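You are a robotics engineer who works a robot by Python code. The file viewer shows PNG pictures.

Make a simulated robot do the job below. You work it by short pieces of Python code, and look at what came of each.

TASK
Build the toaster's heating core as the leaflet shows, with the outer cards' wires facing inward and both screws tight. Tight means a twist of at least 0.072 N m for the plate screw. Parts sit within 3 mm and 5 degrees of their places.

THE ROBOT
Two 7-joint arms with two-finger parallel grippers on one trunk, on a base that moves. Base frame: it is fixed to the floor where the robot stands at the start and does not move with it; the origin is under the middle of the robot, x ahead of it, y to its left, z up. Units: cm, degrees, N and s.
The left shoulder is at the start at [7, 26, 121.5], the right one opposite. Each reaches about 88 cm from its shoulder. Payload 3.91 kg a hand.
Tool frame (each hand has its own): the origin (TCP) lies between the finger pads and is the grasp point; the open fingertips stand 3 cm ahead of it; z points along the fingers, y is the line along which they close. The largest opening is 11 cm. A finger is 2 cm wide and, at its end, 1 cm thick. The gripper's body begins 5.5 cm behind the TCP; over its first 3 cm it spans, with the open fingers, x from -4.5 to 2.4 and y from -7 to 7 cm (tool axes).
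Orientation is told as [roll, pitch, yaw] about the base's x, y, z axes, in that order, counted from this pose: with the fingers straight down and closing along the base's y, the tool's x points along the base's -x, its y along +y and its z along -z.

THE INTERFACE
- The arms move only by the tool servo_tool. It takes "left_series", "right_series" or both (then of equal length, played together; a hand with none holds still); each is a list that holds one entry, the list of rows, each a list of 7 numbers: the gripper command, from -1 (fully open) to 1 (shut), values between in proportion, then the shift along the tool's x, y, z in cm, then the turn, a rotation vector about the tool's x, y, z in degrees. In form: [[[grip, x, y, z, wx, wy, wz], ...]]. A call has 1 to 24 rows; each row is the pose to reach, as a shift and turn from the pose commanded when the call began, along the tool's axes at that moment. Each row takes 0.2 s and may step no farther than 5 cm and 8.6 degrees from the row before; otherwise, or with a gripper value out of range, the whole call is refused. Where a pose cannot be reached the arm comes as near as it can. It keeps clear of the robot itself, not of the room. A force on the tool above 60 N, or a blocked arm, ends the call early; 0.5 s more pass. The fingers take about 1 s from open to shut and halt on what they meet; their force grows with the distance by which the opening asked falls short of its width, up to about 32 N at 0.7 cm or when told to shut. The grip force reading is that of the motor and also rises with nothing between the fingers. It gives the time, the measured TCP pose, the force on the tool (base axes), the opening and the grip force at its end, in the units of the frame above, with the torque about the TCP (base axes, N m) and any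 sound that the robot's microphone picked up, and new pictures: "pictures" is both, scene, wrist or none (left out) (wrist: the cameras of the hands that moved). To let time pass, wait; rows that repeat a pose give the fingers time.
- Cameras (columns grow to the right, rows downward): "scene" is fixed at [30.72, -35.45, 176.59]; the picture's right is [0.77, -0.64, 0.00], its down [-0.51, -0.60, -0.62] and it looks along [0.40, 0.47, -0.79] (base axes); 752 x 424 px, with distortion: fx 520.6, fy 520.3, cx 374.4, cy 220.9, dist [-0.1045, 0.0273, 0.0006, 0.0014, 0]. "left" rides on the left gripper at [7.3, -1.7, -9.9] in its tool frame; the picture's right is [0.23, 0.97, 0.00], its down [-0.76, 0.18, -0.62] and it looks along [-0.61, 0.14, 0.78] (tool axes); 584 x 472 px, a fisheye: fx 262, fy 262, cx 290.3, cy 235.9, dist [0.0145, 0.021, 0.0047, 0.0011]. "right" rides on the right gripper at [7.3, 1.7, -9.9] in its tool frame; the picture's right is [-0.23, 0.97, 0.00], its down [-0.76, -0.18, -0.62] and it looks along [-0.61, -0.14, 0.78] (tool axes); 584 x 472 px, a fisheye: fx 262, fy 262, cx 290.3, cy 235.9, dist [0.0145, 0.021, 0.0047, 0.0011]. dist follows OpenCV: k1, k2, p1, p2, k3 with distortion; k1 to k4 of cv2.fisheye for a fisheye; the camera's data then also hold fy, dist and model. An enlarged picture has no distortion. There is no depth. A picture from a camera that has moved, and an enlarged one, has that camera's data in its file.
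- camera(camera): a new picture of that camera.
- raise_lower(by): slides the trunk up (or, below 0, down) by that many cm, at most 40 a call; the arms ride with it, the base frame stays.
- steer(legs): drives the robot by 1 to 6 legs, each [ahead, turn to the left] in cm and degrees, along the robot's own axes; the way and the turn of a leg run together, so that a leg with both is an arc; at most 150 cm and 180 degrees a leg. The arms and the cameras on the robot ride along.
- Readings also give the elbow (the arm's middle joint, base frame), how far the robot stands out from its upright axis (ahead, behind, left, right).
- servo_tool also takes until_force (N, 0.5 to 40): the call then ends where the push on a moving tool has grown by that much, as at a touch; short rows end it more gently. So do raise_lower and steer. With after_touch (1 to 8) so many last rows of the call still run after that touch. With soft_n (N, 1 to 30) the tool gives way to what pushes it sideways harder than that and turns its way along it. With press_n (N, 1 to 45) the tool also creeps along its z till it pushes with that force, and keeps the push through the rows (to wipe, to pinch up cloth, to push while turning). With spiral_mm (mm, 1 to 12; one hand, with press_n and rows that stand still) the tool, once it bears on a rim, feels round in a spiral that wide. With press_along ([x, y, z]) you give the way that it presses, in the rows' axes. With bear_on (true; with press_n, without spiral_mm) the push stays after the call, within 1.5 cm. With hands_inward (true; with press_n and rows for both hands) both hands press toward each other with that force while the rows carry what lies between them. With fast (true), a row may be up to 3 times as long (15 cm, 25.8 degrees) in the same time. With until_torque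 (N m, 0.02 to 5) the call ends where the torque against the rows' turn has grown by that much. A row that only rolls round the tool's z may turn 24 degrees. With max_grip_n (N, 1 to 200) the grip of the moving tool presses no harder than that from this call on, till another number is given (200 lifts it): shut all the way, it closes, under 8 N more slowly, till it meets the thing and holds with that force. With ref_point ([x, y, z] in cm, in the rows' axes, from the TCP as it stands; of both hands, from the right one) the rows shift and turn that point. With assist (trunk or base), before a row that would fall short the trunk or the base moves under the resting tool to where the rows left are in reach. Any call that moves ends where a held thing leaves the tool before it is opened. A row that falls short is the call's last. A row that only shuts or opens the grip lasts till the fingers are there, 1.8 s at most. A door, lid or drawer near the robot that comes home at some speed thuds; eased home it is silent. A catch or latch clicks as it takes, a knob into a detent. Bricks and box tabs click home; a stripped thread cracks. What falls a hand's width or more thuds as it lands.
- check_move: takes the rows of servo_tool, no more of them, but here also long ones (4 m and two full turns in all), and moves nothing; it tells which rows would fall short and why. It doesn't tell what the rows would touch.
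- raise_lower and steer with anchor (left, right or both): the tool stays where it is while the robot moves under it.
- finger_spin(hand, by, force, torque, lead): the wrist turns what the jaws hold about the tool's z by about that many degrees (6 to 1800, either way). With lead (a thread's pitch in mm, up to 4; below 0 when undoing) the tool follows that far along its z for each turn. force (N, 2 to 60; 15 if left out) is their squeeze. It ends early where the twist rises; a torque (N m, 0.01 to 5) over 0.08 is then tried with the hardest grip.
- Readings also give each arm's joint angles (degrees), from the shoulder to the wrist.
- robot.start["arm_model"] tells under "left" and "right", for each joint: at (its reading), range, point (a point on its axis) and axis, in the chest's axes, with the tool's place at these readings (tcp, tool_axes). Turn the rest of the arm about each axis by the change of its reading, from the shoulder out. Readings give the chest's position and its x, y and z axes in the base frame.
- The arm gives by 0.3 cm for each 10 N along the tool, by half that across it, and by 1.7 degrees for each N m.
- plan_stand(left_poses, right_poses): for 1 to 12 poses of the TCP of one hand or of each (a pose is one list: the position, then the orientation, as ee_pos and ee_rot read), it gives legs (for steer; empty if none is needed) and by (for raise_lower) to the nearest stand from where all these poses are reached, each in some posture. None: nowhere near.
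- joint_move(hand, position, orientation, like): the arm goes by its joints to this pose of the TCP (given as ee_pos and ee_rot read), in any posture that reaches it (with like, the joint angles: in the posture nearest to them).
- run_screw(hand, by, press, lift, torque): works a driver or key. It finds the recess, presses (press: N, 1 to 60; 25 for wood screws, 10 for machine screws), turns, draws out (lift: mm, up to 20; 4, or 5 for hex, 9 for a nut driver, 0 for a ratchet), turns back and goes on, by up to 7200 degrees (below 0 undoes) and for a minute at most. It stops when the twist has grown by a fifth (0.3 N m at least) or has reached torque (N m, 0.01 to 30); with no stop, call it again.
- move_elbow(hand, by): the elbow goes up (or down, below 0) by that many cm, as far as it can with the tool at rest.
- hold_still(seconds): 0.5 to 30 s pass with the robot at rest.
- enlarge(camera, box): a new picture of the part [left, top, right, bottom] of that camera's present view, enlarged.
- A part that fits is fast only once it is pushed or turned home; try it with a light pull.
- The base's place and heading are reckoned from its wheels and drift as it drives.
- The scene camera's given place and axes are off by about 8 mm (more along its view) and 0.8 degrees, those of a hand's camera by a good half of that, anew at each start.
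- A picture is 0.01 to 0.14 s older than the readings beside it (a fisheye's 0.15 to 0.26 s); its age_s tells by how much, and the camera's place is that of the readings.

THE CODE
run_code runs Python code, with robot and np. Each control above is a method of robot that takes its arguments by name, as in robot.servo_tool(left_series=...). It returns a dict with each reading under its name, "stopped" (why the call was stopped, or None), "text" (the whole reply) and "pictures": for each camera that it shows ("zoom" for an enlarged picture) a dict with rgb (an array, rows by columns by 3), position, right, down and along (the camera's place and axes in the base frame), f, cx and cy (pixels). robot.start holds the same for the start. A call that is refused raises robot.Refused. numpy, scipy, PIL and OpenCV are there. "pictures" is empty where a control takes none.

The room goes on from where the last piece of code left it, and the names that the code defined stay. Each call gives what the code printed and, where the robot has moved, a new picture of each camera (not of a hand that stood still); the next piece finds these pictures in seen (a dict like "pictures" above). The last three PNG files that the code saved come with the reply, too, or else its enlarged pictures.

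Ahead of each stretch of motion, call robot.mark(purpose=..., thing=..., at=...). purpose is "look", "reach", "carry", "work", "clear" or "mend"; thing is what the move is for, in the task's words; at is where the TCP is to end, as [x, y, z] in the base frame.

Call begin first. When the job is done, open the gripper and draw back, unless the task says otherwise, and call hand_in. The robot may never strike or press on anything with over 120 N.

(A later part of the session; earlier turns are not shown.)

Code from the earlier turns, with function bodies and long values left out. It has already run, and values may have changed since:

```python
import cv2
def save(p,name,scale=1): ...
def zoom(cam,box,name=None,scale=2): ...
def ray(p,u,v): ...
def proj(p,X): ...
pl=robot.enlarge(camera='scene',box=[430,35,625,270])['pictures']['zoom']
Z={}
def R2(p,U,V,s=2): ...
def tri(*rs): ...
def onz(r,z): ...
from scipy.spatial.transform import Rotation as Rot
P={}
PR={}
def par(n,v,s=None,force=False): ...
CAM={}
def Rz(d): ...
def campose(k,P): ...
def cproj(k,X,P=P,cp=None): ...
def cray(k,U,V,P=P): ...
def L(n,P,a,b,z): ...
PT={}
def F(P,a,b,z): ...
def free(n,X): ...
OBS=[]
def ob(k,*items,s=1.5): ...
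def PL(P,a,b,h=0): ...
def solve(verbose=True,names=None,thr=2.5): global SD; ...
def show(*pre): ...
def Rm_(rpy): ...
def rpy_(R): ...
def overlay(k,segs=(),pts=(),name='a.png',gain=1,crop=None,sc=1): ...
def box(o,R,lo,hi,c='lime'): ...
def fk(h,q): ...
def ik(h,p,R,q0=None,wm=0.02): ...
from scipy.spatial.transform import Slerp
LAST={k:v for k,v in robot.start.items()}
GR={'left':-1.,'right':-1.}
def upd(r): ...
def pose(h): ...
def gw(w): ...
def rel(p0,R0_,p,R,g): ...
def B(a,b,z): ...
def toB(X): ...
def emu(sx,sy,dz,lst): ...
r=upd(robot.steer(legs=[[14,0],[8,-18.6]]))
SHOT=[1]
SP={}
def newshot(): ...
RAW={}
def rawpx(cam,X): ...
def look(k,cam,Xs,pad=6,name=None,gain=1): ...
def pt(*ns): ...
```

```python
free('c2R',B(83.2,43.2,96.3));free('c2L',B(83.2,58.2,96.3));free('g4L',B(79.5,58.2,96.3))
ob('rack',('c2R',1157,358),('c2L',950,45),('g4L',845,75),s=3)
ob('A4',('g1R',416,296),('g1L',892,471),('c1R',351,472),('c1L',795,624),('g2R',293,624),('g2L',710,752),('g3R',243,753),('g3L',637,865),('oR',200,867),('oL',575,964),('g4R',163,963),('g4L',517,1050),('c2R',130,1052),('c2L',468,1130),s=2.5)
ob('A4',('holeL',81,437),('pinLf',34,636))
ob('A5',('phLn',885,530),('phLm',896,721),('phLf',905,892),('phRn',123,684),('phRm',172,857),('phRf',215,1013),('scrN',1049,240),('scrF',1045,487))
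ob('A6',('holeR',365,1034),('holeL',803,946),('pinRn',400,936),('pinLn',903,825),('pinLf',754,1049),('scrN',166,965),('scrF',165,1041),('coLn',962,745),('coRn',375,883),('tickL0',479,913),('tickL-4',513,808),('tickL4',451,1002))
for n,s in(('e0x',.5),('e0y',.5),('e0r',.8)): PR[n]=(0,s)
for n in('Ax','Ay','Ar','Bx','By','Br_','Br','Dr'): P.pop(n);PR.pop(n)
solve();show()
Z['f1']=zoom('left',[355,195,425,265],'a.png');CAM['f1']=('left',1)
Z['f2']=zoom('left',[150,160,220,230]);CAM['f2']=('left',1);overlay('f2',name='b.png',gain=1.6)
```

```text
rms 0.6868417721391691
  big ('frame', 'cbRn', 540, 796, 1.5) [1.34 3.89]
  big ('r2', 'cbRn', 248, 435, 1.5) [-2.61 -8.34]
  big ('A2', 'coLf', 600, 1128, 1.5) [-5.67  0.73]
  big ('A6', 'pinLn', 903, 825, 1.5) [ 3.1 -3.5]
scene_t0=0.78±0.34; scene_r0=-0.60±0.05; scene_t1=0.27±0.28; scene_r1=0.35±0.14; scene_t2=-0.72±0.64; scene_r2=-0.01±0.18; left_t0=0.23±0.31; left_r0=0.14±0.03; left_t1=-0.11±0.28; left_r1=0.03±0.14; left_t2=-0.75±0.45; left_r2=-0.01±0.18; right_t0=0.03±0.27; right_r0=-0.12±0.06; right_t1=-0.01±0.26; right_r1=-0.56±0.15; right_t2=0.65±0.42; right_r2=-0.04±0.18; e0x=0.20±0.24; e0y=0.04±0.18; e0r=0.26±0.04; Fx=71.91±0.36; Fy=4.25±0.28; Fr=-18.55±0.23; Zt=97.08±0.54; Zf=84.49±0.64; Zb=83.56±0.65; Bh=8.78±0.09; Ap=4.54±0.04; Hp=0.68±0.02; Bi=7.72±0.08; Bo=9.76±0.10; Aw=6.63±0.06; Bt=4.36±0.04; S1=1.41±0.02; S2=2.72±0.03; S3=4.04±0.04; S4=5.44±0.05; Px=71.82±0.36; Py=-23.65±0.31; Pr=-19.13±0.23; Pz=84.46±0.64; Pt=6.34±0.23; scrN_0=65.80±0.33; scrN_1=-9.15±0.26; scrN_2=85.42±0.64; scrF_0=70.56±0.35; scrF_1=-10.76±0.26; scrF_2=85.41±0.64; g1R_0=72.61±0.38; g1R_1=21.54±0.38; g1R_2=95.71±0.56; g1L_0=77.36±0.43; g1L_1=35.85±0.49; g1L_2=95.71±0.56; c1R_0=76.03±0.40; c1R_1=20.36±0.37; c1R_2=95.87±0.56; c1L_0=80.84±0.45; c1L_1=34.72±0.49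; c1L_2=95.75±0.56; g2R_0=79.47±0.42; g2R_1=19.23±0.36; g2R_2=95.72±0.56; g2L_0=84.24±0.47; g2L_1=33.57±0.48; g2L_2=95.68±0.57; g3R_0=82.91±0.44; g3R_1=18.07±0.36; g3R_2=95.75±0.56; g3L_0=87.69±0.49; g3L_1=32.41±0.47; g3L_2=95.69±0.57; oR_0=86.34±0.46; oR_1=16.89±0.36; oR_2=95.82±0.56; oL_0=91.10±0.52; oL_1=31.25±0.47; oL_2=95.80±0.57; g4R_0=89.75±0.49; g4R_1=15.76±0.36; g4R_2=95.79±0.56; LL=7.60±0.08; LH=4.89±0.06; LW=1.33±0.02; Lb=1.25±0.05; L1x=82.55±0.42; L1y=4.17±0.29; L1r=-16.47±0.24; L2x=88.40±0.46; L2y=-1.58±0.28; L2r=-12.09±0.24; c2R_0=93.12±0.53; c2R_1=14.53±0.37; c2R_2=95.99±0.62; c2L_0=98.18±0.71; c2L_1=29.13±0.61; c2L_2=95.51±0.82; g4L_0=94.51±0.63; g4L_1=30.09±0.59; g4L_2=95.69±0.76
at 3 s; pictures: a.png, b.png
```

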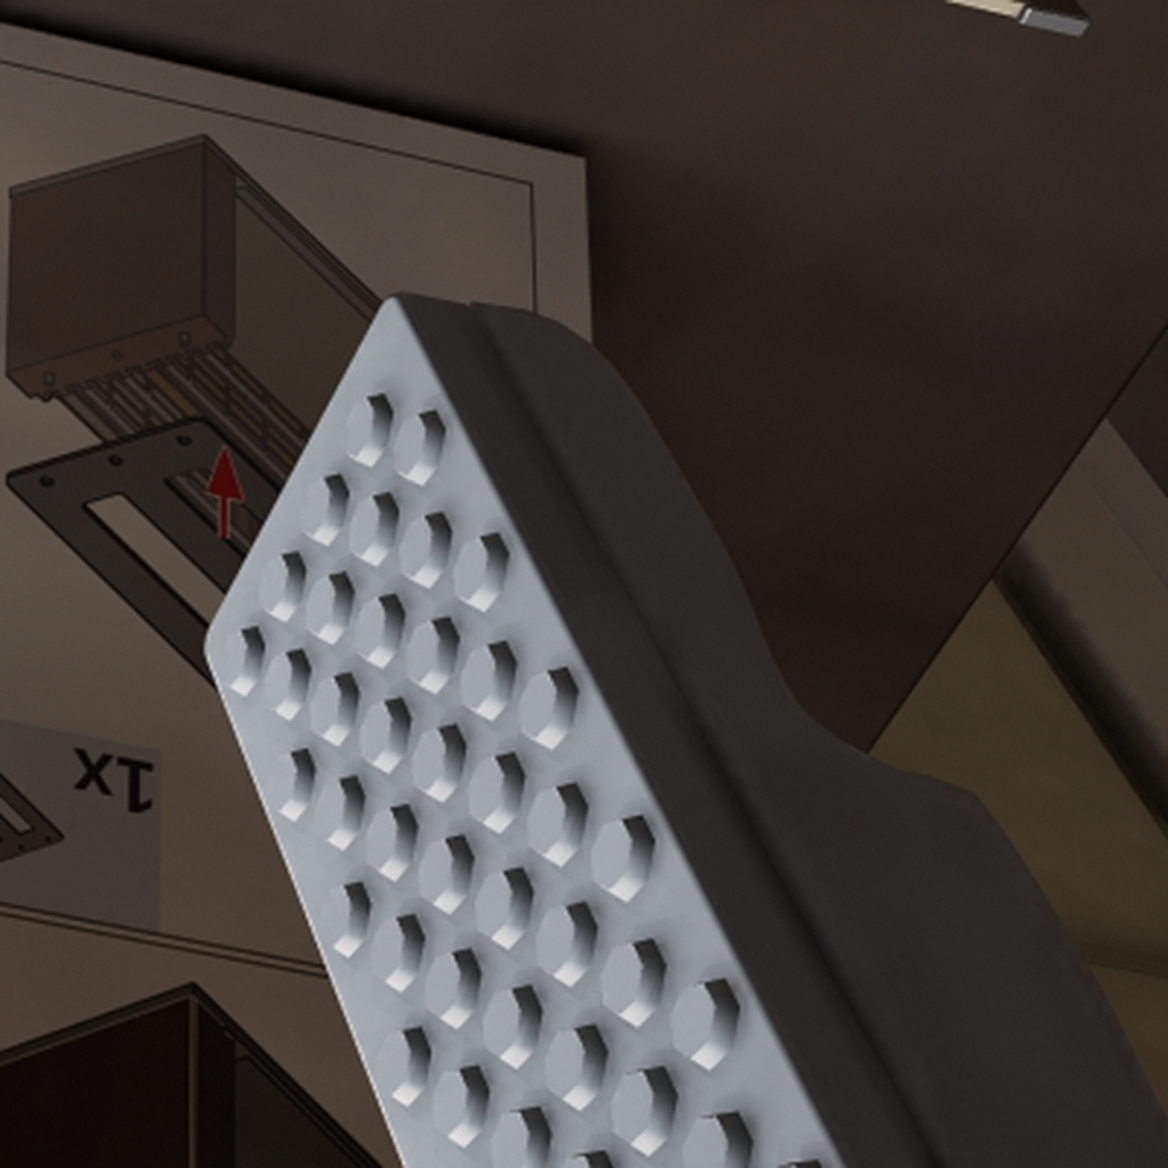

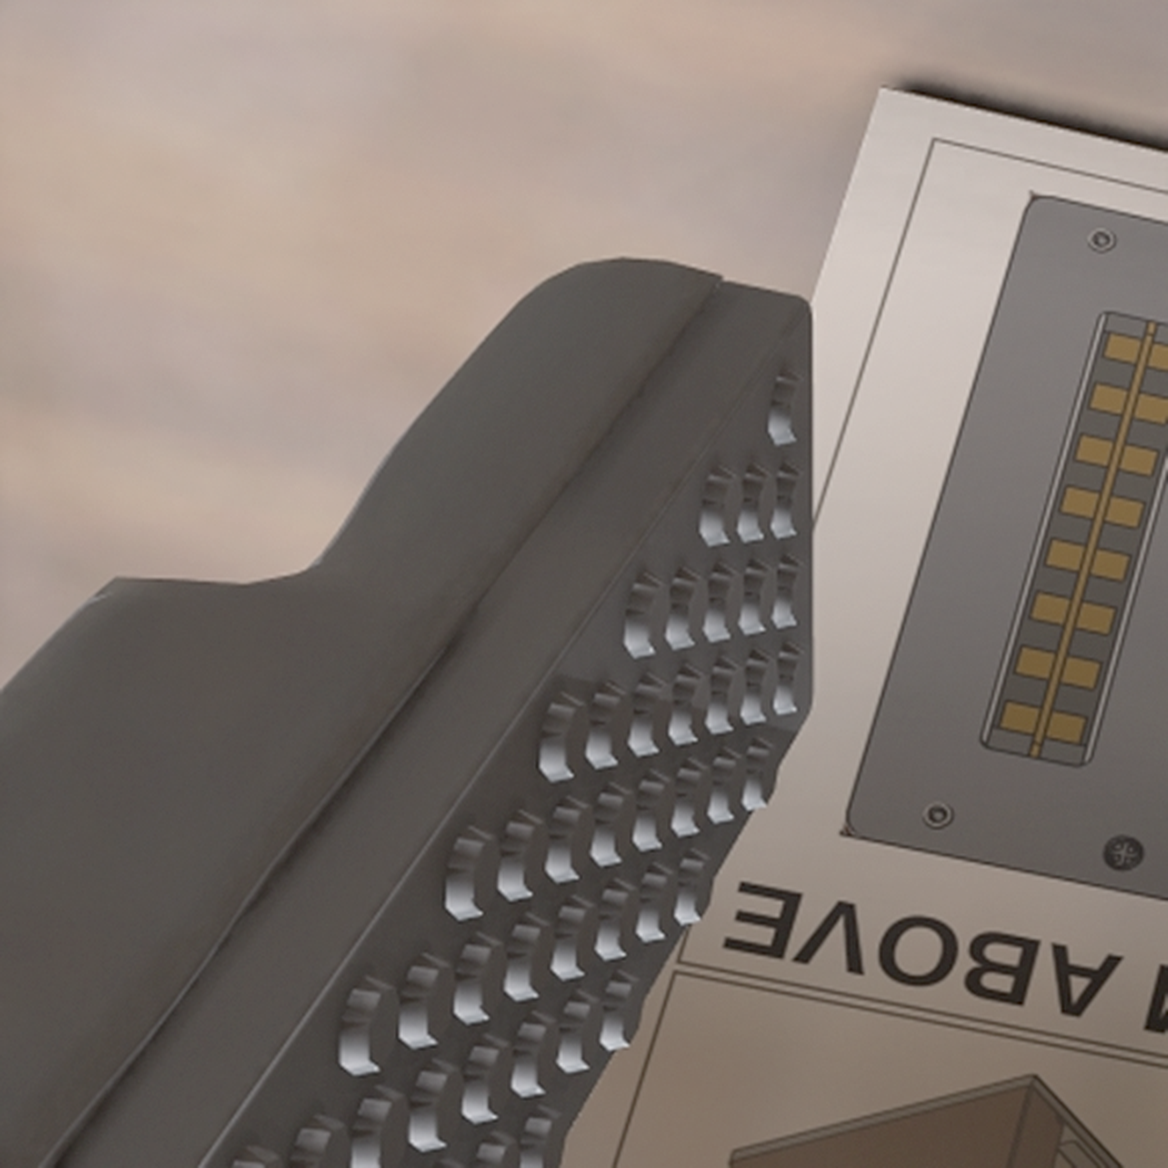

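```python
def camR(p):
    Rm=np.stack([p['right'],p['down'],p['along']],1);u,_,vt=np.linalg.svd(Rm);return u@vt
MT={}
for h,ks in(('left',('l1','A1')),('right',('r1','A5'))):
    ts=[];Rs=[]
    for k,(o,R) in zip(ks,[(np.array(robot.start[h+'_ee_pos']),Rm_(robot.start[h+'_ee_rot'])),pose(h)]):
        ts.append(R.T@(Z[k]['position']-o));Rs.append(R.T@camR(Z[k]))
    print(h,np.array(ts).round(3).tolist(),np.round(Rs[0],4).tolist(),np.round(Rs[1],4).tolist())
    MT[h]=(np.mean(ts,0),Rot.from_matrix(Rs).mean().as_matrix())
def toolpose(k,P=P):
    c,shot=CAM[k];t,Rc=MT[c];R=camR(Z[k])@Rc.T;o=Z[k]['position']-R@t
    if f's{shot}_t0' in P:
        dR=Rot.from_rotvec(np.radians([P[f's{shot}_r{i}'] for i in range(3)])).as_matrix()
        c0=Z[k]['position'];o=c0+dR@(o-c0)+np.array([P[f's{shot}_t{i}'] for i in range(3)]);R=dR@R
    return o,R
def TL(k,P,v):
    o,R=toolpose(k,P);return o+R@np.array(v)
par('fw',.95,.1);par('fy',5.52,.04);par('fz',3,.03)
for sy in(1,-1):
    for sx in(1,-1): PT[f'fin{sx}{sy}']=lambda P,sx=sx,sy=sy:TL('f1',P,[sx*P['fw'],sy*P['fy'],P['fz']])
ob('f1',('fin11',392,288),('fin-11',202,648),s=4);ob('f2',('fin1-1',811,298),('fin-1-1',813,715),s=4)
OBS[:]=[o for o in OBS if not(o[0]=='r2' and o[1]=='cbRn') and not(o[0]=='A2' and o[1]=='coLf')]
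solve();show('left','scene','right','e0','F','Z','B','A','S','f','L','P')
```

```text
left [[7.33, -1.55, -9.86], [7.14, -1.527, -9.77]] [[0.2268, -0.7613, -0.6075], [0.9739, 0.1776, 0.141], [0.0005, -0.6237, 0.7817]] [[0.2283, -0.7607, -0.6077], [0.9736, 0.1798, 0.1406], [0.0023, -0.6237, 0.7817]]
right [[7.36, 1.74, -9.89], [7.435, 1.45, -9.83]] [[-0.2278, -0.762, -0.6062], [0.9737, -0.1783, -0.1419], [0.0001, -0.6225, 0.7826]] [[-0.227, -0.7616, -0.607], [0.9739, -0.1781, -0.1407], [-0.001, -0.6231, 0.7821]]
rms 0.5843511079741524
  big ('frame', 'cbRn', 540, 796, 1.5) [1.18 4.54]
  big ('A6', 'pinLn', 903, 825, 1.5) [ 3.16 -3.55]
scene_t0=0.75±0.15; scene_r0=-0.64±0.05; scene_t1=0.42±0.19; scene_r1=0.43±0.07; scene_t2=-0.35±0.52; scene_r2=0.10±0.08; left_t0=-0.04±0.02; left_r0=0.14±0.03; left_t1=-0.32±0.03; left_r1=-0.05±0.07; left_t2=-0.65±0.11; left_r2=0.08±0.07; right_t0=-0.04±0.25; right_r0=-0.13±0.06; right_t1=-0.10±0.11; right_r1=-0.65±0.08; right_t2=0.79±0.12; right_r2=0.05±0.08; e0x=0.29±0.20; e0y=0.04±0.14; e0r=0.25±0.04; Fx=71.80±0.07; Fy=4.01±0.04; Fr=-18.68±0.09; Zt=97.05±0.26; Zf=84.53±0.35; Zb=83.53±0.36; Bh=8.73±0.06; Ap=4.52±0.03; Bi=7.68±0.05; Bo=9.71±0.07; Aw=6.60±0.05; Bt=4.34±0.03; S1=1.40±0.01; S2=2.71±0.02; S3=4.01±0.03; S4=5.42±0.04; Px=71.66±0.09; Py=-23.74±0.23; Pr=-19.25±0.11; Pz=84.50±0.35; Pt=6.34±0.23; LL=7.57±0.05; LH=4.92±0.05; LW=1.32±0.02; Lb=1.29±0.05; L1x=82.39±0.08; L1y=3.91±0.04; L1r=-16.59±0.12; L2x=88.20±0.11; L2y=-1.82±0.08; L2r=-12.20±0.12; fw=0.97±0.01; fy=5.52±0.04; fz=3.00±0.03
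at 3 s; pictures: none, as the robot has not moved
```

```python
for i in range(2):
    r=robot.camera(camera='left');print(r.keys());print(r['text']);p=r['pictures']['left'];print(p['position'].tolist(),p['along'].tolist(),p['right'].tolist())
print(Z['A1']['position'].tolist(),Z['A5']['position'].tolist())
print(seen['left']['position'].tolist() if 'left' in seen else None)
for h in('left','right'):
    a,b,_=fk(h,LAST[h+'_joint angles']);C=np.array(LAST['chest axes']).T
    print(h,C@a+LAST['chest position'],rpy_(C@b),LAST[h+'_ee_pos'])
```

```text
dict_keys(['stopped', 'text', 'taken', 'pictures'])
taken
[77.34, 8.8, 130.99] [0.6212, -0.0562, -0.7817] [0.0873, 0.9962, -0.0023]
dict_keys(['stopped', 'text', 'taken', 'pictures'])
taken
[77.34, 8.8, 130.99] [0.6212, -0.0562, -0.7817] [0.0873, 0.9962, -0.0023]
[77.34, 8.8, 130.99] [49.69, -15.95, 125.05]
[77.34, 8.8, 130.99]
left [ 84.64   7.92 121.19] [  0.02  -0.01 -18.22] [84.6, 8.02, 121.22]
right [ 56.08 -19.77 115.2 ] [ -0.08  -0.07 -18.15] [56.3, -19.65, 115.22]
at 3 s; pictures: none, as the robot has not moved
```

```python
MT['left']=(np.array([7.3,-1.7,-9.9]),MT['left'][1]);MT['right']=(np.array([7.3,1.7,-9.9]),MT['right'][1])
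def shotpar(n,st=.1,sr=.05):
    for i in range(3): par(f's{n}_t{i}',0,st);par(f's{n}_r{i}',0,sr)
# separate shot ids for each hand
for k in('A5','A6'): CAM[k]=('right',101)
shotpar(1);shotpar(101)
solve(False);show('left','F','Z','B','L')
def toF(X): return Rz(-P['Fr'])@(np.asarray(X)-[P['Fx'],P['Fy'],0])
def FF(a,b,z): return F(P,a,b,z)
for n in('L1toL','L1toR','L2toL','L2toR','g1R','g1L','c2R','c2L','scrN','scrF'): print(n,toF(PT[n](P)))
X=onz(cray('A3',277,1017),P['Zb']-1.5);print('leaflet foot',toF(X))
Z['leaf']=pl;CAM['leaf']=('scene',0)
f1=onz(cray('leaf',709,825),P['Zb']-1.5);f2=onz(cray('leaf',416,381),P['Zb']-1.5);print(toF(f1),toF(f2))
o,d=cray('leaf',1067,470);e=(f2-f1)/np.linalg.norm(f2-f1);t=((f1-o)@e)/(d@e);print('leaflet top',toF(o+t*d))
CMD={}
for h,k in(('left','A1'),('right','A5')):
    a,b,_=fk(h,LAST[h+'_joint angles']);C=np.array(LAST['chest axes']).T
    CMD[h]=((C@a+LAST['chest position']+pose(h)[0]+Z[k]['position']-pose(h)[1]@MT[h][0])/3,pose(h)[1]);print(CMD[h][0])
def mkpath(p0,Ra,wps,step=4.,rstep=7.5,rad=0,ease=True,nmin=1,n=None):
    """wps: list of (p,R); corners rounded by rad; returns list of (p,R,frac)"""
    ps=[np.array(p0,float)]+[np.array(w[0],float) for w in wps];Rs=[Ra]+[w[1] for w in wps]
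    sl=Slerp(np.arange(len(Rs)),Rot.from_matrix(Rs))
    dense=[];N=len(ps)-1
    lin=lambda t:(ps[min(int(t),N-1)]+(t-min(int(t),N-1))*(ps[min(int(t),N-1)+1]-ps[min(int(t),N-1)]))
    rads=rad if hasattr(rad,'__len__') else [rad]*(N-1)
    ts=np.linspace(0,N,400*N+1);X=np.array([lin(t) for t in ts])
    for i in range(1,N):
        if rads[i-1]<=0: continue
        la=np.linalg.norm(ps[i]-ps[i-1]);lb=np.linalg.norm(ps[i+1]-ps[i])
        if min(la,lb)<1e-6: continue
        ta=i-min(.5 if i>1 else .95,rads[i-1]/la);tb=i+min(.5 if i<N-1 else .95,rads[i-1]/lb);m=(ts>=ta)&(ts<=tb);u=((ts[m]-ta)/(tb-ta))[:,None]
        X[m]=(1-u)**2*lin(ta)+2*u*(1-u)*ps[i]+u**2*lin(tb)
    RR=sl(ts)
    ds=np.maximum(np.linalg.norm(np.diff(X,axis=0),axis=1)/step,np.degrees((RR[:-1].inv()*RR[1:]).magnitude())/rstep)+1e-9
    S=np.r_[0,np.cumsum(ds)]
    if n is None: n=max(nmin,int(np.ceil(S[-1]+(1.2 if ease and S[-1]>.6 else 0))))
    w=np.ones(n)
    if ease and n>2: w[0]=.6;w[-1]=.3;
    if ease and n>5: w[-2]=.75
    fr=np.cumsum(w)/w.sum();out=[]
    for f in fr:
        t=float(np.clip(np.interp(f*S[-1],S,ts),0,N));out.append((np.array([np.interp(t,ts,X[:,j]) for j in range(3)]),sl(t).as_matrix(),f))
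    return out
def mkrows(h,path,g,g0=None,gfrom=0.):
    p0,Ra=CMD[h];g0=GR[h] if g0 is None else g0
    return [rel(p0,Ra,p,R,g if f>=gfrom else g0) for p,R,f in path]
def brief(r,h='left'):
    print('t',r['time_s'],'stopped:',r['stopped'],'| pos',toF(r[h+'_ee_pos']),'rot',r[h+'_ee_rot'],'F',r[h+'_contact_force'],'T',r[h+'_ft_torque'],'w',r[h+'_width'],'gf',r[h+'_grip_force'],'q',r[h+'_joint angles'],'chest z',r['chest position'][2])
    known=('time_s','left_','right_','trunk travel','robot x','stands out','chest ')
    for l in r['text'].split('\n'):
        if not l.startswith(known) or 'mean' in l: print('   >',l)
def YW(y,pitch=0): return Rm_([0,0,y])@Rot.from_euler('y',pitch,degrees=True).as_matrix()
pre=L('L1',P,0,0,P['Zb']+.65+3+15)
pl_=mkpath(*CMD['left'],[(pre,YW(P['L1r']-90))])
pr_=mkpath(*CMD['right'],[(B(52,-30,115),CMD['right'][1])],n=len(pl_))
rl=mkrows('left',pl_,gw(2.0));rr=mkrows('right',pr_,-1)
print(len(rl),robot.check_move(left_series=[rl],right_series=[rr])['text'])
```

```text
rms 0.542364221685786
left_t0=0.12±0.02; left_r0=0.13±0.04; left_t1=-0.29±0.03; left_r1=-0.10±0.07; left_t2=-0.54±0.11; left_r2=0.07±0.07; Fx=71.87±0.10; Fy=4.11±0.09; Fr=-18.70±0.10; Zt=96.98±0.27; Zf=84.44±0.35; Zb=83.49±0.36; Bh=8.73±0.06; Bi=7.68±0.05; Bo=9.71±0.07; Bt=4.34±0.03; LL=7.56±0.05; LH=4.91±0.05; LW=1.32±0.02; Lb=1.29±0.05; L1x=82.45±0.11; L1y=4.01±0.09; L1r=-16.62±0.12; L2x=88.27±0.14; L2y=-1.73±0.11; L2r=-12.24±0.13
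L1toL [ 9.78 10.85 88.4 ]
L1toR [10.33 -4.26 88.4 ]
L2toL [16.55  7.23 88.4 ]
L2toR [18.25 -7.79 88.4 ]
g1R [-4.82 16.55 95.57]
g1L [-4.87 31.58 95.54]
c2R [16.75 16.41 95.89]
c2L [16.93 31.84 95.35]
scrN [ -1.51 -14.58  85.42]
scrF [  3.48 -14.58  85.42]
leaflet foot [25.6  -6.98 81.99]
[25.72 -7.01 81.99] [25.87 35.31 81.99]
leaflet top [ 40.47  -7.06 108.13]
[ 84.68   8.03 121.17]
[ 56.16 -19.75 115.19]
13 right hand would fall short: row 9, 10, 11, 12, 13 (row 9: joint 4, 7 at its end (1 is at the shoulder); short by 1.5 cm and 1.0 degrees; another posture of the arm reaches the last pose; with assist the robot looks for a place from which the rows are in reach)
at 3 s; pictures: scene
```

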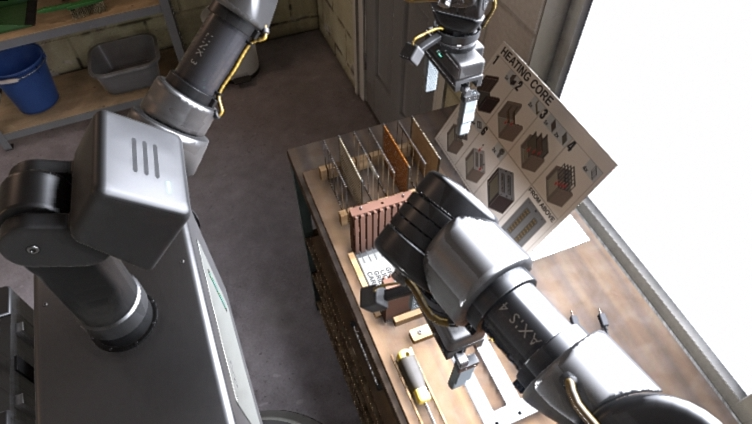

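```python
def run(paths,gs,gfrom=0.,hold=0,**kw):
    ser={}
    for h in paths:
        rows=mkrows(h,paths[h],gs[h],gfrom=gfrom);rows+= [rows[-1]]*hold
        ser[h+'_series']=[rows]
    r=upd(robot.servo_tool(**ser,**kw))
    for h in paths:
        if r['stopped'] is None: CMD[h]=(paths[h][-1][0],paths[h][-1][1])
        else: CMD[h]=pose(h)
        GR[h]=gs[h]
    newshot()
    return r
pr_=mkpath(*CMD['right'],[(B(58,-36,115),YW(-85))],n=len(pl_))
rr=mkrows('right',pr_,-1)
t=robot.check_move(left_series=[rl],right_series=[rr])['text'];print(t)
if 'every row' in t:
    robot.mark(purpose='reach',thing='first lift',at=list(map(float,pre)))
    r=run({'left':pl_,'right':pr_},{'left':gw(2.0),'right':-1});brief(r);brief(r,'right');print(toF(CMD['left'][0]),rpy_(CMD['left'][1]))
```

```text
every row is in reach
t 6.1 stopped: None | pos [  9.95   3.21 102.23] rot [0.1, 0.1, -106.7] F [-1.2, -0.2, -0.2] T [-0.03, 0.06, -0.03] w 2.04 gf 0.1 q [117.9, 25.0, -125.5, 96.6, -64.5, 22.2, 70.3] chest z 121.51
   > left joints allow a turn about the tool's z of: [250.0, -100.0]
   > right joints allow a turn about the tool's z of: [310.0, -20.0]
t 6.1 stopped: None | pos [ -8.85 -62.84 114.95] rot [-0.2, 0.2, -84.9] F [-0.4, 0.0, -0.5] T [-0.02, 0.0, -0.01] w 10.99 gf 0.0 q [159.0, 58.5, -137.7, 128.4, -83.9, 33.6, -145.9] chest z 121.51
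   > left joints allow a turn about the tool's z of: [250.0, -100.0]
   > right joints allow a turn about the tool's z of: [310.0, -20.0]
[ 10.06   3.29 102.14] [   0.      0.   -106.62]
at 6 s; pictures: scene, right, left
```

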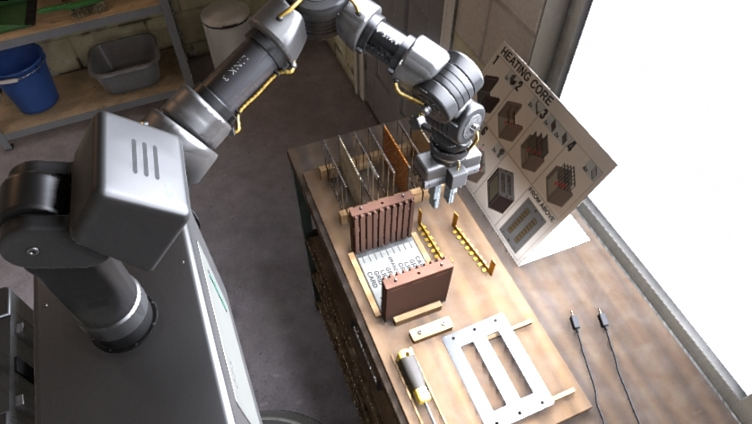

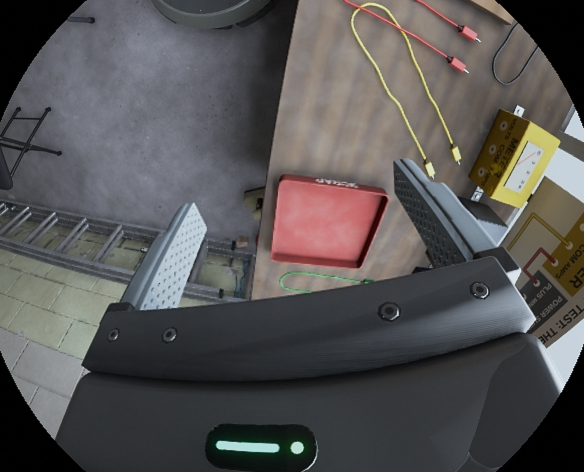

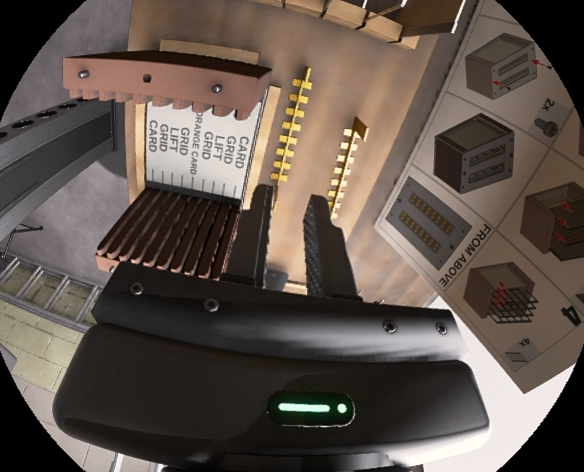

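```python
print(SHOT)
look('B1','left',pt('coLn','coLf','ciLn','ciLf','tickR4','tickR-4'),6,'a.png')
look('B2','left',pt('L1toL','L1boR','L2toL','L2boR'),12,'b.png')
o,R=CMD['left']
look('B3','scene',[o+R@np.array(v) for v in([0,0,3],[9,-3,-12],[0,6,-8],[0,-6,-8])],8,'c.png')
```

```text
[2]
at 6 s; pictures: a.png, b.png, c.png
```

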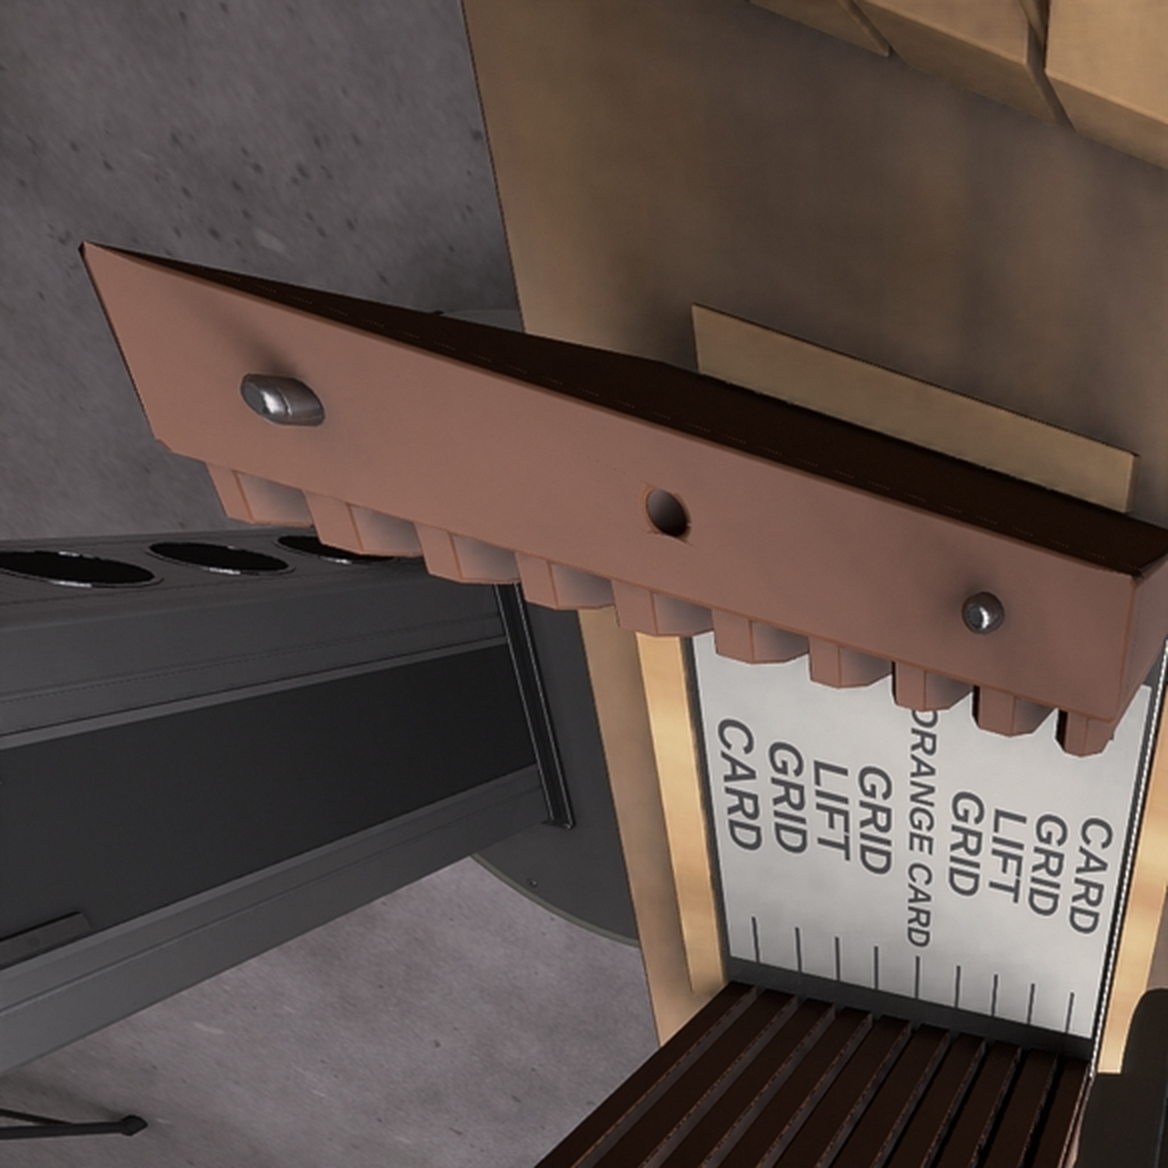

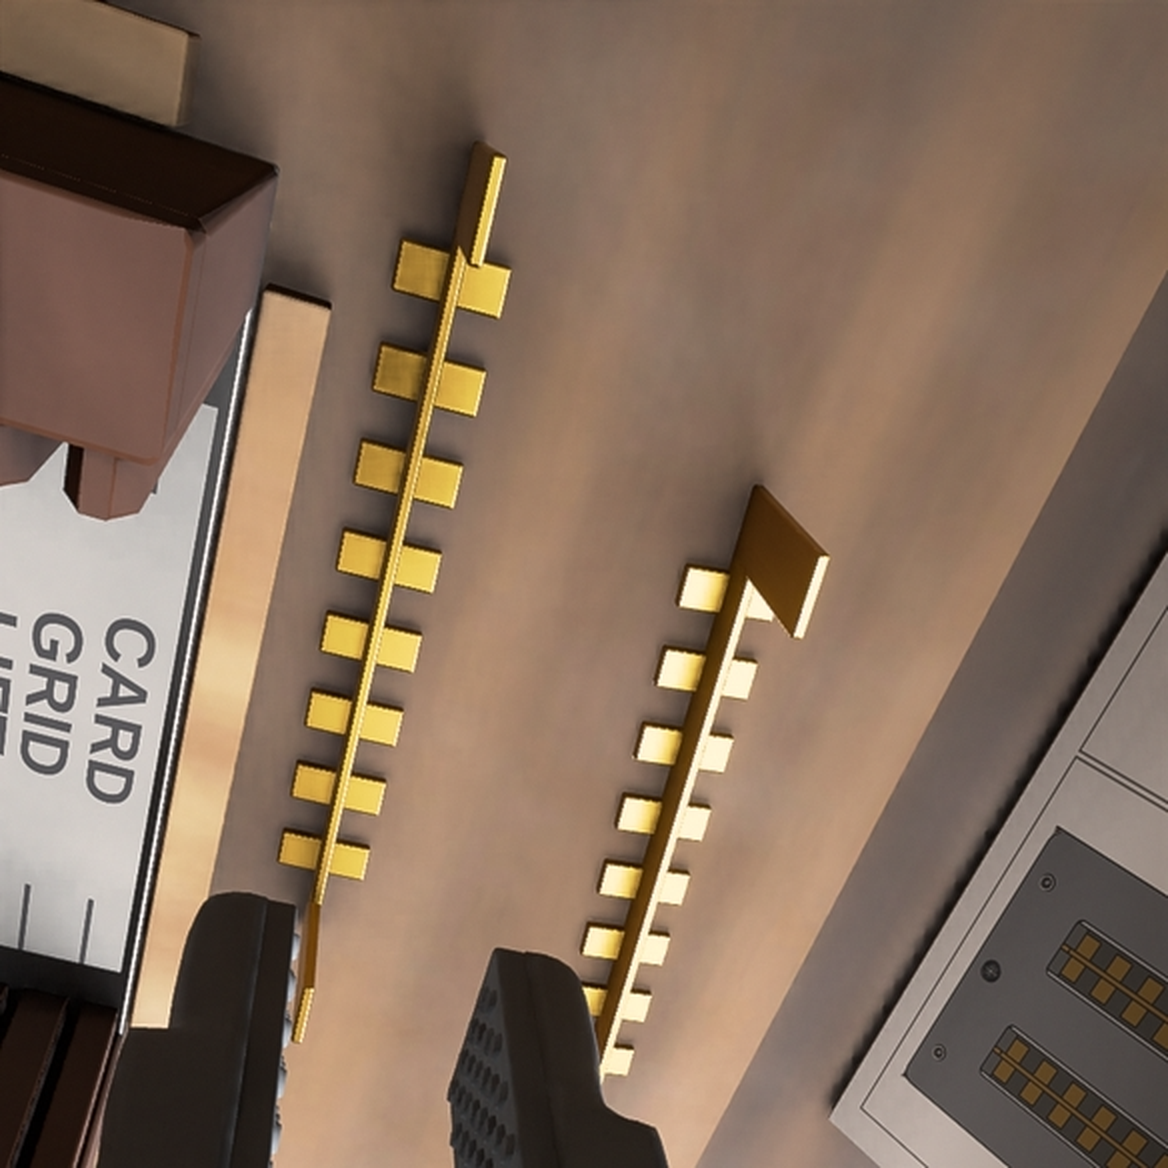

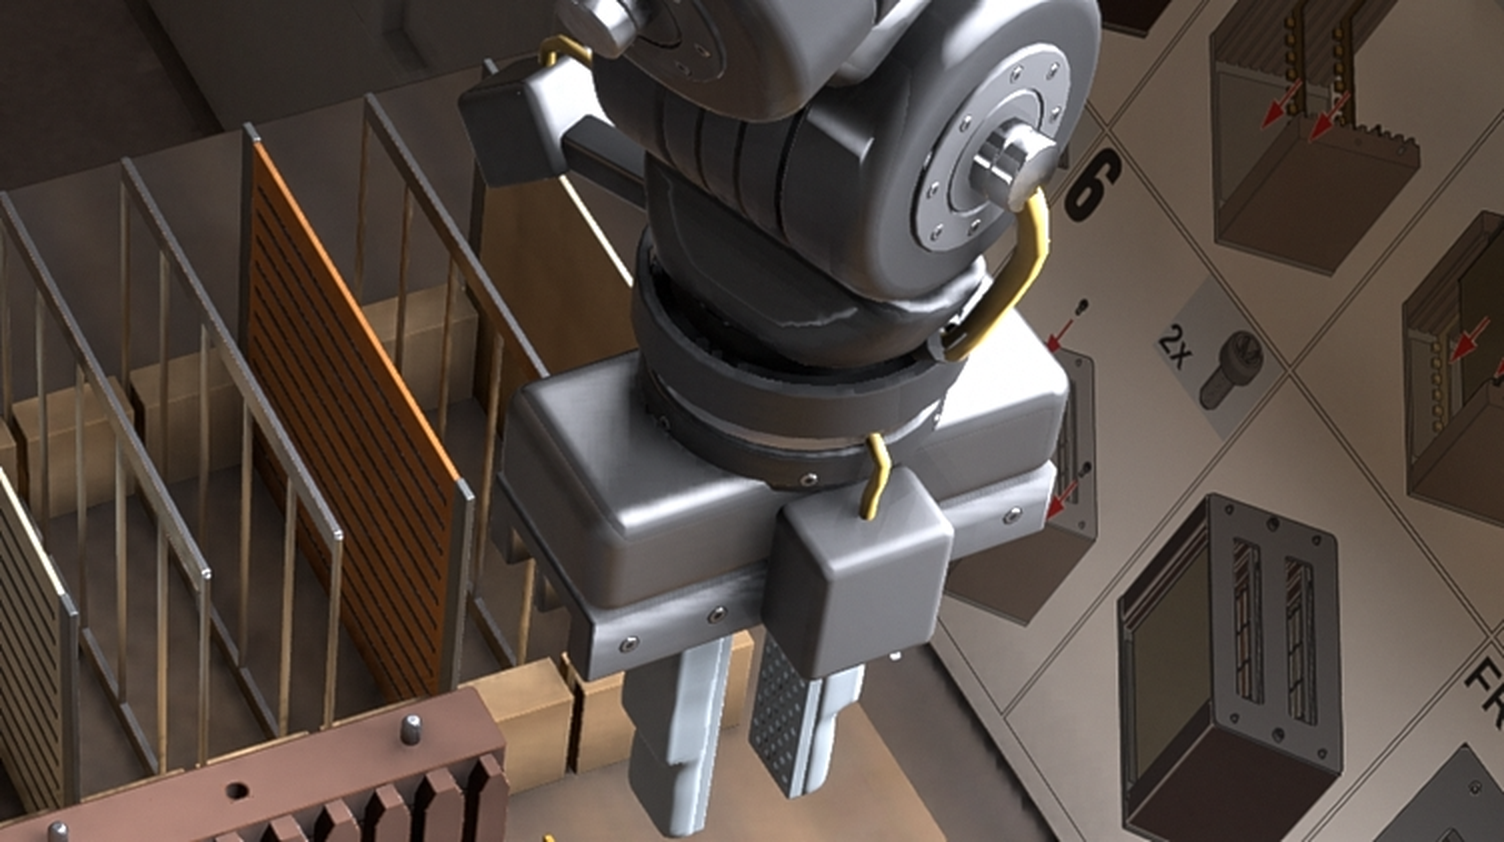

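```python
shotpar(2)
ob('B1',('holeL',667,513),('pinLn',263,402),('pinLf',978,616),('tickR-4',754,917),('tickR-3',798,927),('tickR-2',838,937),('tickR-1',877,947),('tickR0',918,957),('tickR1',959,966),('tickR2',996,975),('tickR3',1033,984),('tickR4',1072,992),s=1.5)
ob('B2',('L1toL',501,156),('L1tiL',476,264),('L1tiR',308,989),('L1toR',298,1042),('L2toL',825,556),('L2tiL',799,637),('L2boL',755,485),('L1boL',476,141),s=2)
PT['tipB']=lambda P:TL('B1',P,[-P['fw'],1.02+.02,P['fz']])
ob('B3',('tipB',790,799),s=3)
solve();show('left','scene','F','Z','B','A','L','S','s2','Hp')
def handsegs(o,R,w):
    Rc=R@MT['left'][1];pc=o+R@MT['left'][0]
    return box(o,R,(-1,-w/2-1,-3),(1,-w/2,3))+box(o,R,(-1,w/2,-3),(1,w/2+1,3))+box(o,R,(-4.5,-7,-8.5),(2.4,7,-5.5),'cyan')+box(pc,Rc,(-1.2,-1.2,-2.7),(1.2,1.2,-.4),'red')
o,R=toolpose('B1');print(toF(o),rpy_(R))
overlay('B3',handsegs(o,R,2.04),name='a.png')
o,R=toolpose('l1');o=Rz(P['e0r'])@o+[P['e0x'],P['e0y'],0];R=Rz(P['e0r'])@R
overlay('hand',handsegs(o,R,11),name='b.png')
```

```text
rms 0.5601348549427052
  big ('frame', 'cbRn', 540, 796, 1.5) [0.8  4.51]
  big ('A6', 'pinLn', 903, 825, 1.5) [ 2.84 -2.53]
scene_t0=0.68±0.16; scene_r0=-0.60±0.05; scene_t1=0.34±0.13; scene_r1=0.48±0.07; scene_t2=0.03±0.34; scene_r2=0.08±0.08; left_t0=0.12±0.02; left_r0=0.10±0.04; left_t1=-0.29±0.02; left_r1=-0.12±0.07; left_t2=-0.64±0.08; left_r2=0.05±0.07; Fx=71.85±0.08; Fy=4.10±0.07; Fr=-18.71±0.10; Zt=97.21±0.11; Zf=84.73±0.16; Zb=83.77±0.16; Bh=8.69±0.03; Ap=4.50±0.02; Hp=0.67±0.01; Bi=7.65±0.03; Bo=9.67±0.04; Aw=6.57±0.03; Bt=4.33±0.02; S1=1.39±0.01; S2=2.70±0.01; S3=4.00±0.02; S4=5.39±0.02; LL=7.54±0.03; LH=4.90±0.04; LW=1.32±0.01; Lb=1.27±0.05; L1x=82.40±0.07; L1y=4.00±0.07; L1r=-16.66±0.12; L2x=88.19±0.07; L2y=-1.73±0.08; L2r=-12.28±0.12; s2_t0=-0.02±0.07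; s2_r0=-0.03±0.04; s2_t1=0.05±0.07; s2_r1=0.03±0.05; s2_t2=0.02±0.07; s2_r2=0.01±0.04
[ 10.     3.31 102.17] [   0.12    0.15 -106.66]
at 6 s; pictures: a.png, b.png
```

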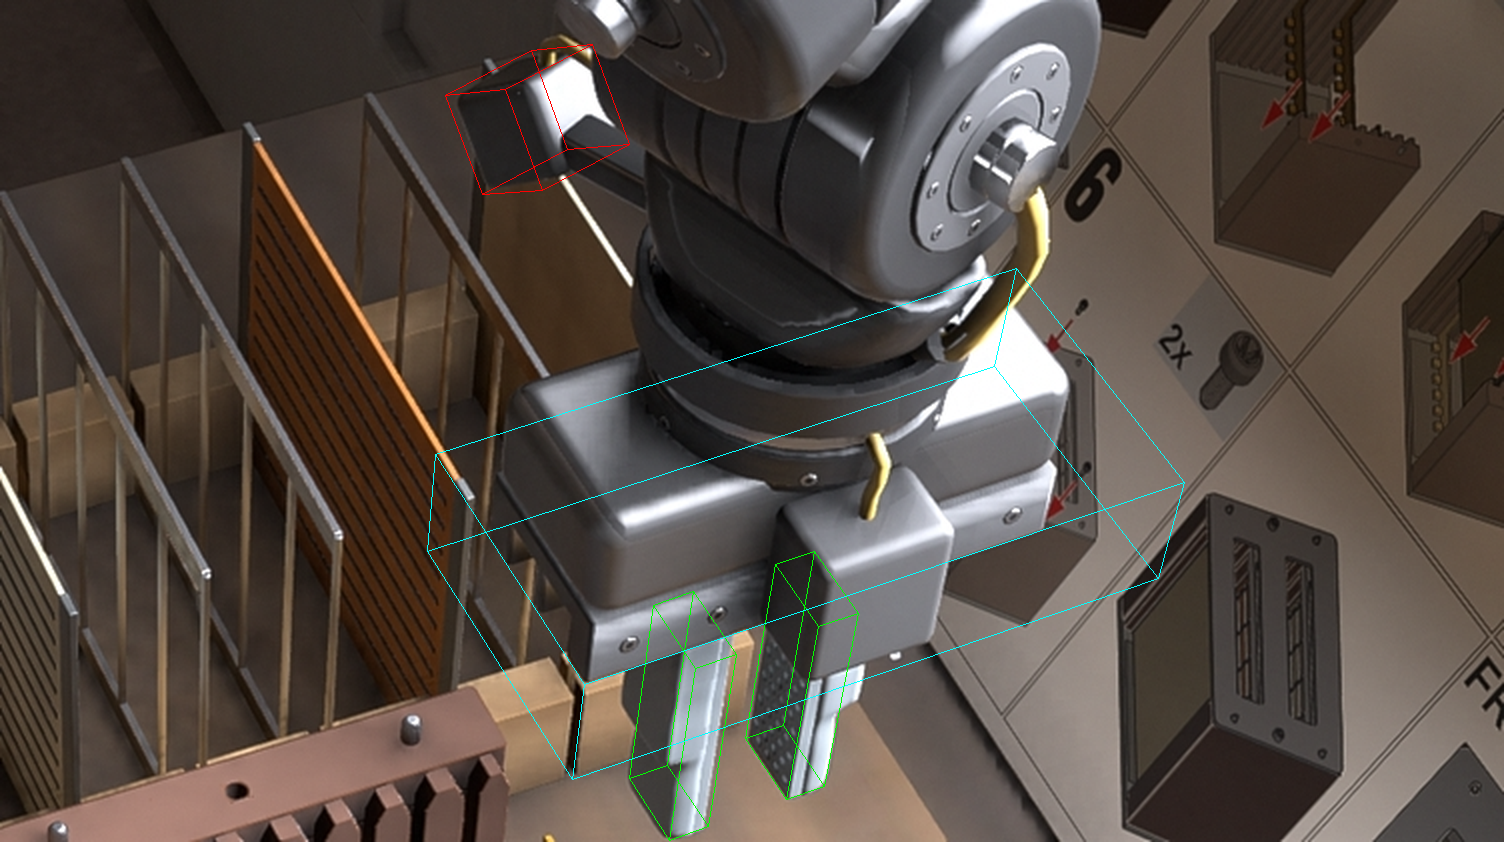

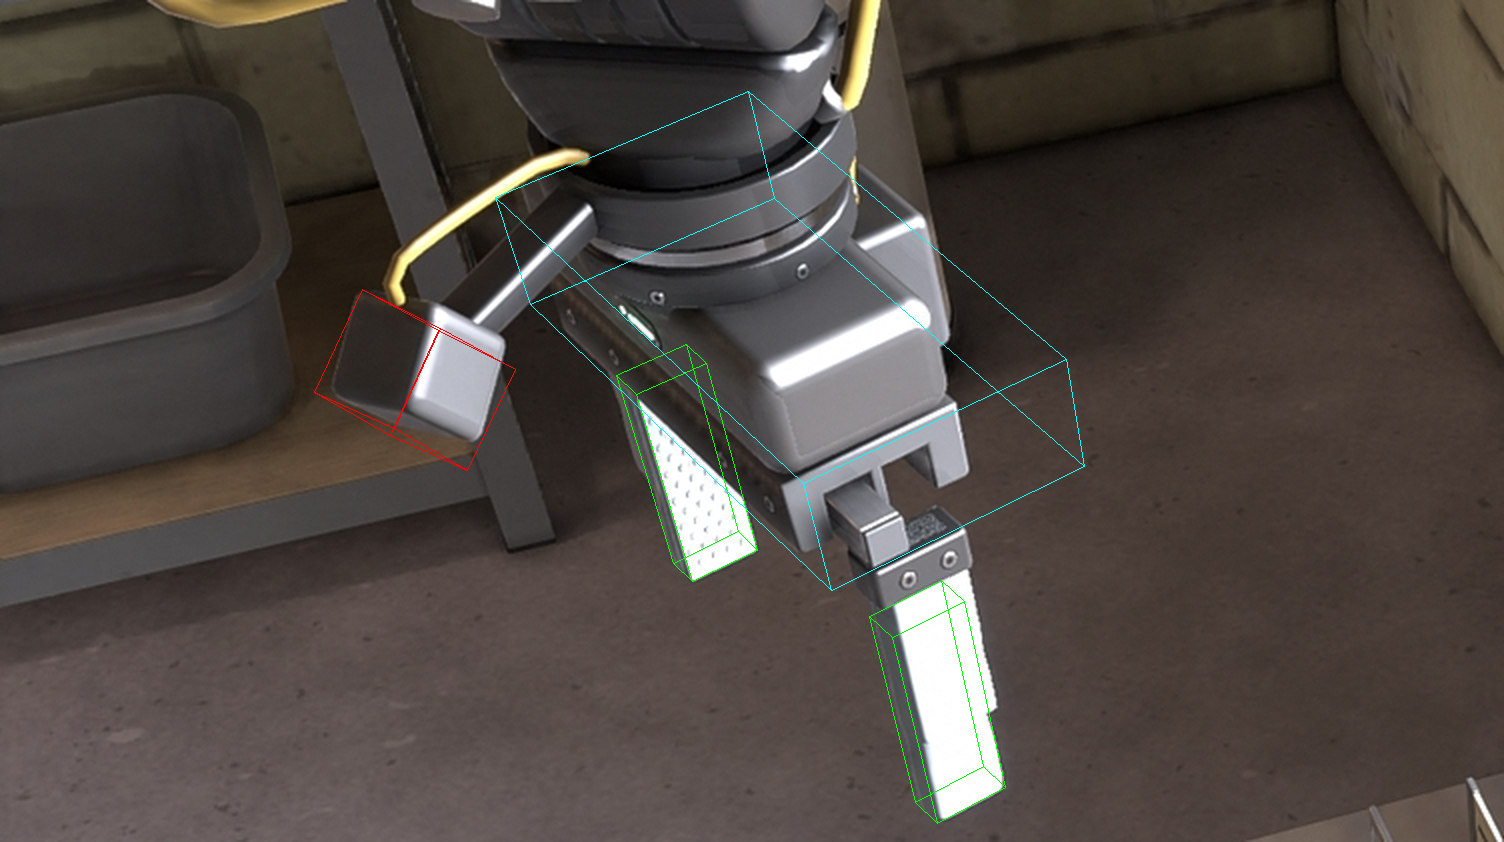

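```python
OBS[:]=[o for o in OBS if not o[1].startswith('cb')]
solve(False);show('Z','L','B')
def go(wps,g=None,h='left',step=4.,rstep=7.5,rad=0,gfrom=0.,hold=0,check=True,n=None,ease=True,tail=(),**kw):
    g=GR[h] if g is None else g
    path=mkpath(*CMD[h],wps,step=step,rstep=rstep,rad=rad,n=n,ease=ease)
    rows=mkrows(h,path,g,gfrom=gfrom)
    rows+=[rows[-1]]*hold
    for tg_ in tail: rows.append([tg_]+rows[-1][1:]);g=tg_
    assert len(rows)<=24,len(rows)
    if check:
        t=robot.check_move(**{h+'_series':[rows]})['text']
        assert 'every row' in t,t
    r=upd(robot.servo_tool(**{h+'_series':[rows]},**kw))
    CMD[h]=(path[-1][0],path[-1][1]) if r['stopped'] is None else pose(h)
    GR[h]=g;newshot();brief(r,h)
    return r
def mark(p,t,at): robot.mark(purpose=p,thing=t,at=[round(float(x),2) for x in at])
g=L('L1',P,0,0,P['Zb']+.6+3);Rg=YW(P['L1r']-90)
mark('reach','first lift',g)
r=go([(g,Rg)],step=3.5)
print(toF(g))
```

```text
rms 0.5260006707913321
Zt=97.21±0.11; Zf=84.73±0.16; Zb=83.72±0.16; Bh=8.69±0.03; Bi=7.65±0.03; Bo=9.67±0.04; Bt=4.33±0.02; LL=7.54±0.03; LH=4.94±0.04; LW=1.32±0.01; Lb=1.31±0.05; L1x=82.40±0.07; L1y=4.00±0.07; L1r=-16.66±0.12; L2x=88.20±0.07; L2y=-1.73±0.08; L2r=-12.28±0.12
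t 7.7 stopped: None | pos [10.11  3.07 87.46] rot [-0.1, 0.0, -106.4] F [-0.6, 0.3, 0.2] T [0.0, 0.0, -0.01] w 2.04 gf 0.1 q [100.2, 24.0, -126.2, 90.9, -58.0, 8.9, 68.0] chest z 121.35
   > left joints allow a turn about the tool's z of: [240.0, -110.0]
[10.02  3.29 87.32]
at 8 s; pictures: scene, left
```

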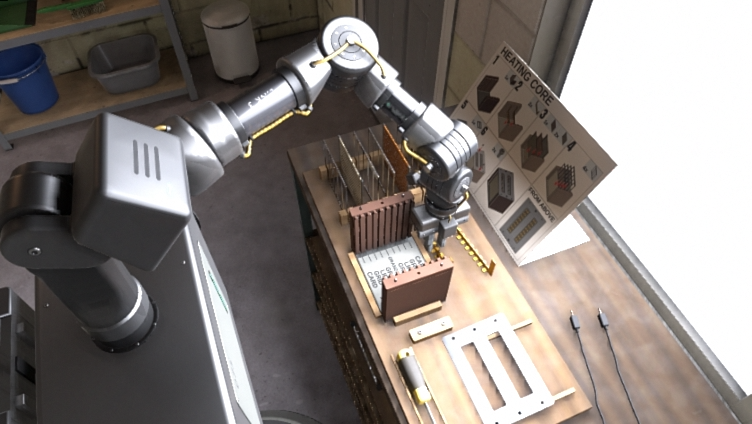

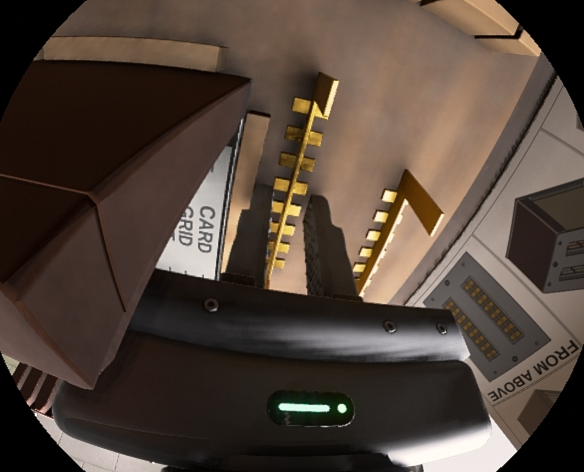

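```python
look('C1','left',pt('L1toL','L1boL','L1inR'),14,'a.png')
look('C2','left',pt('L2toL','L2boL','L2inR'),14,'b.png')
look('C3','scene',pt('L1toL','L1boL','L1toR','L1boR'),4,'c.png')
```

```text
at 8 s; pictures: a.png, b.png, c.png
```

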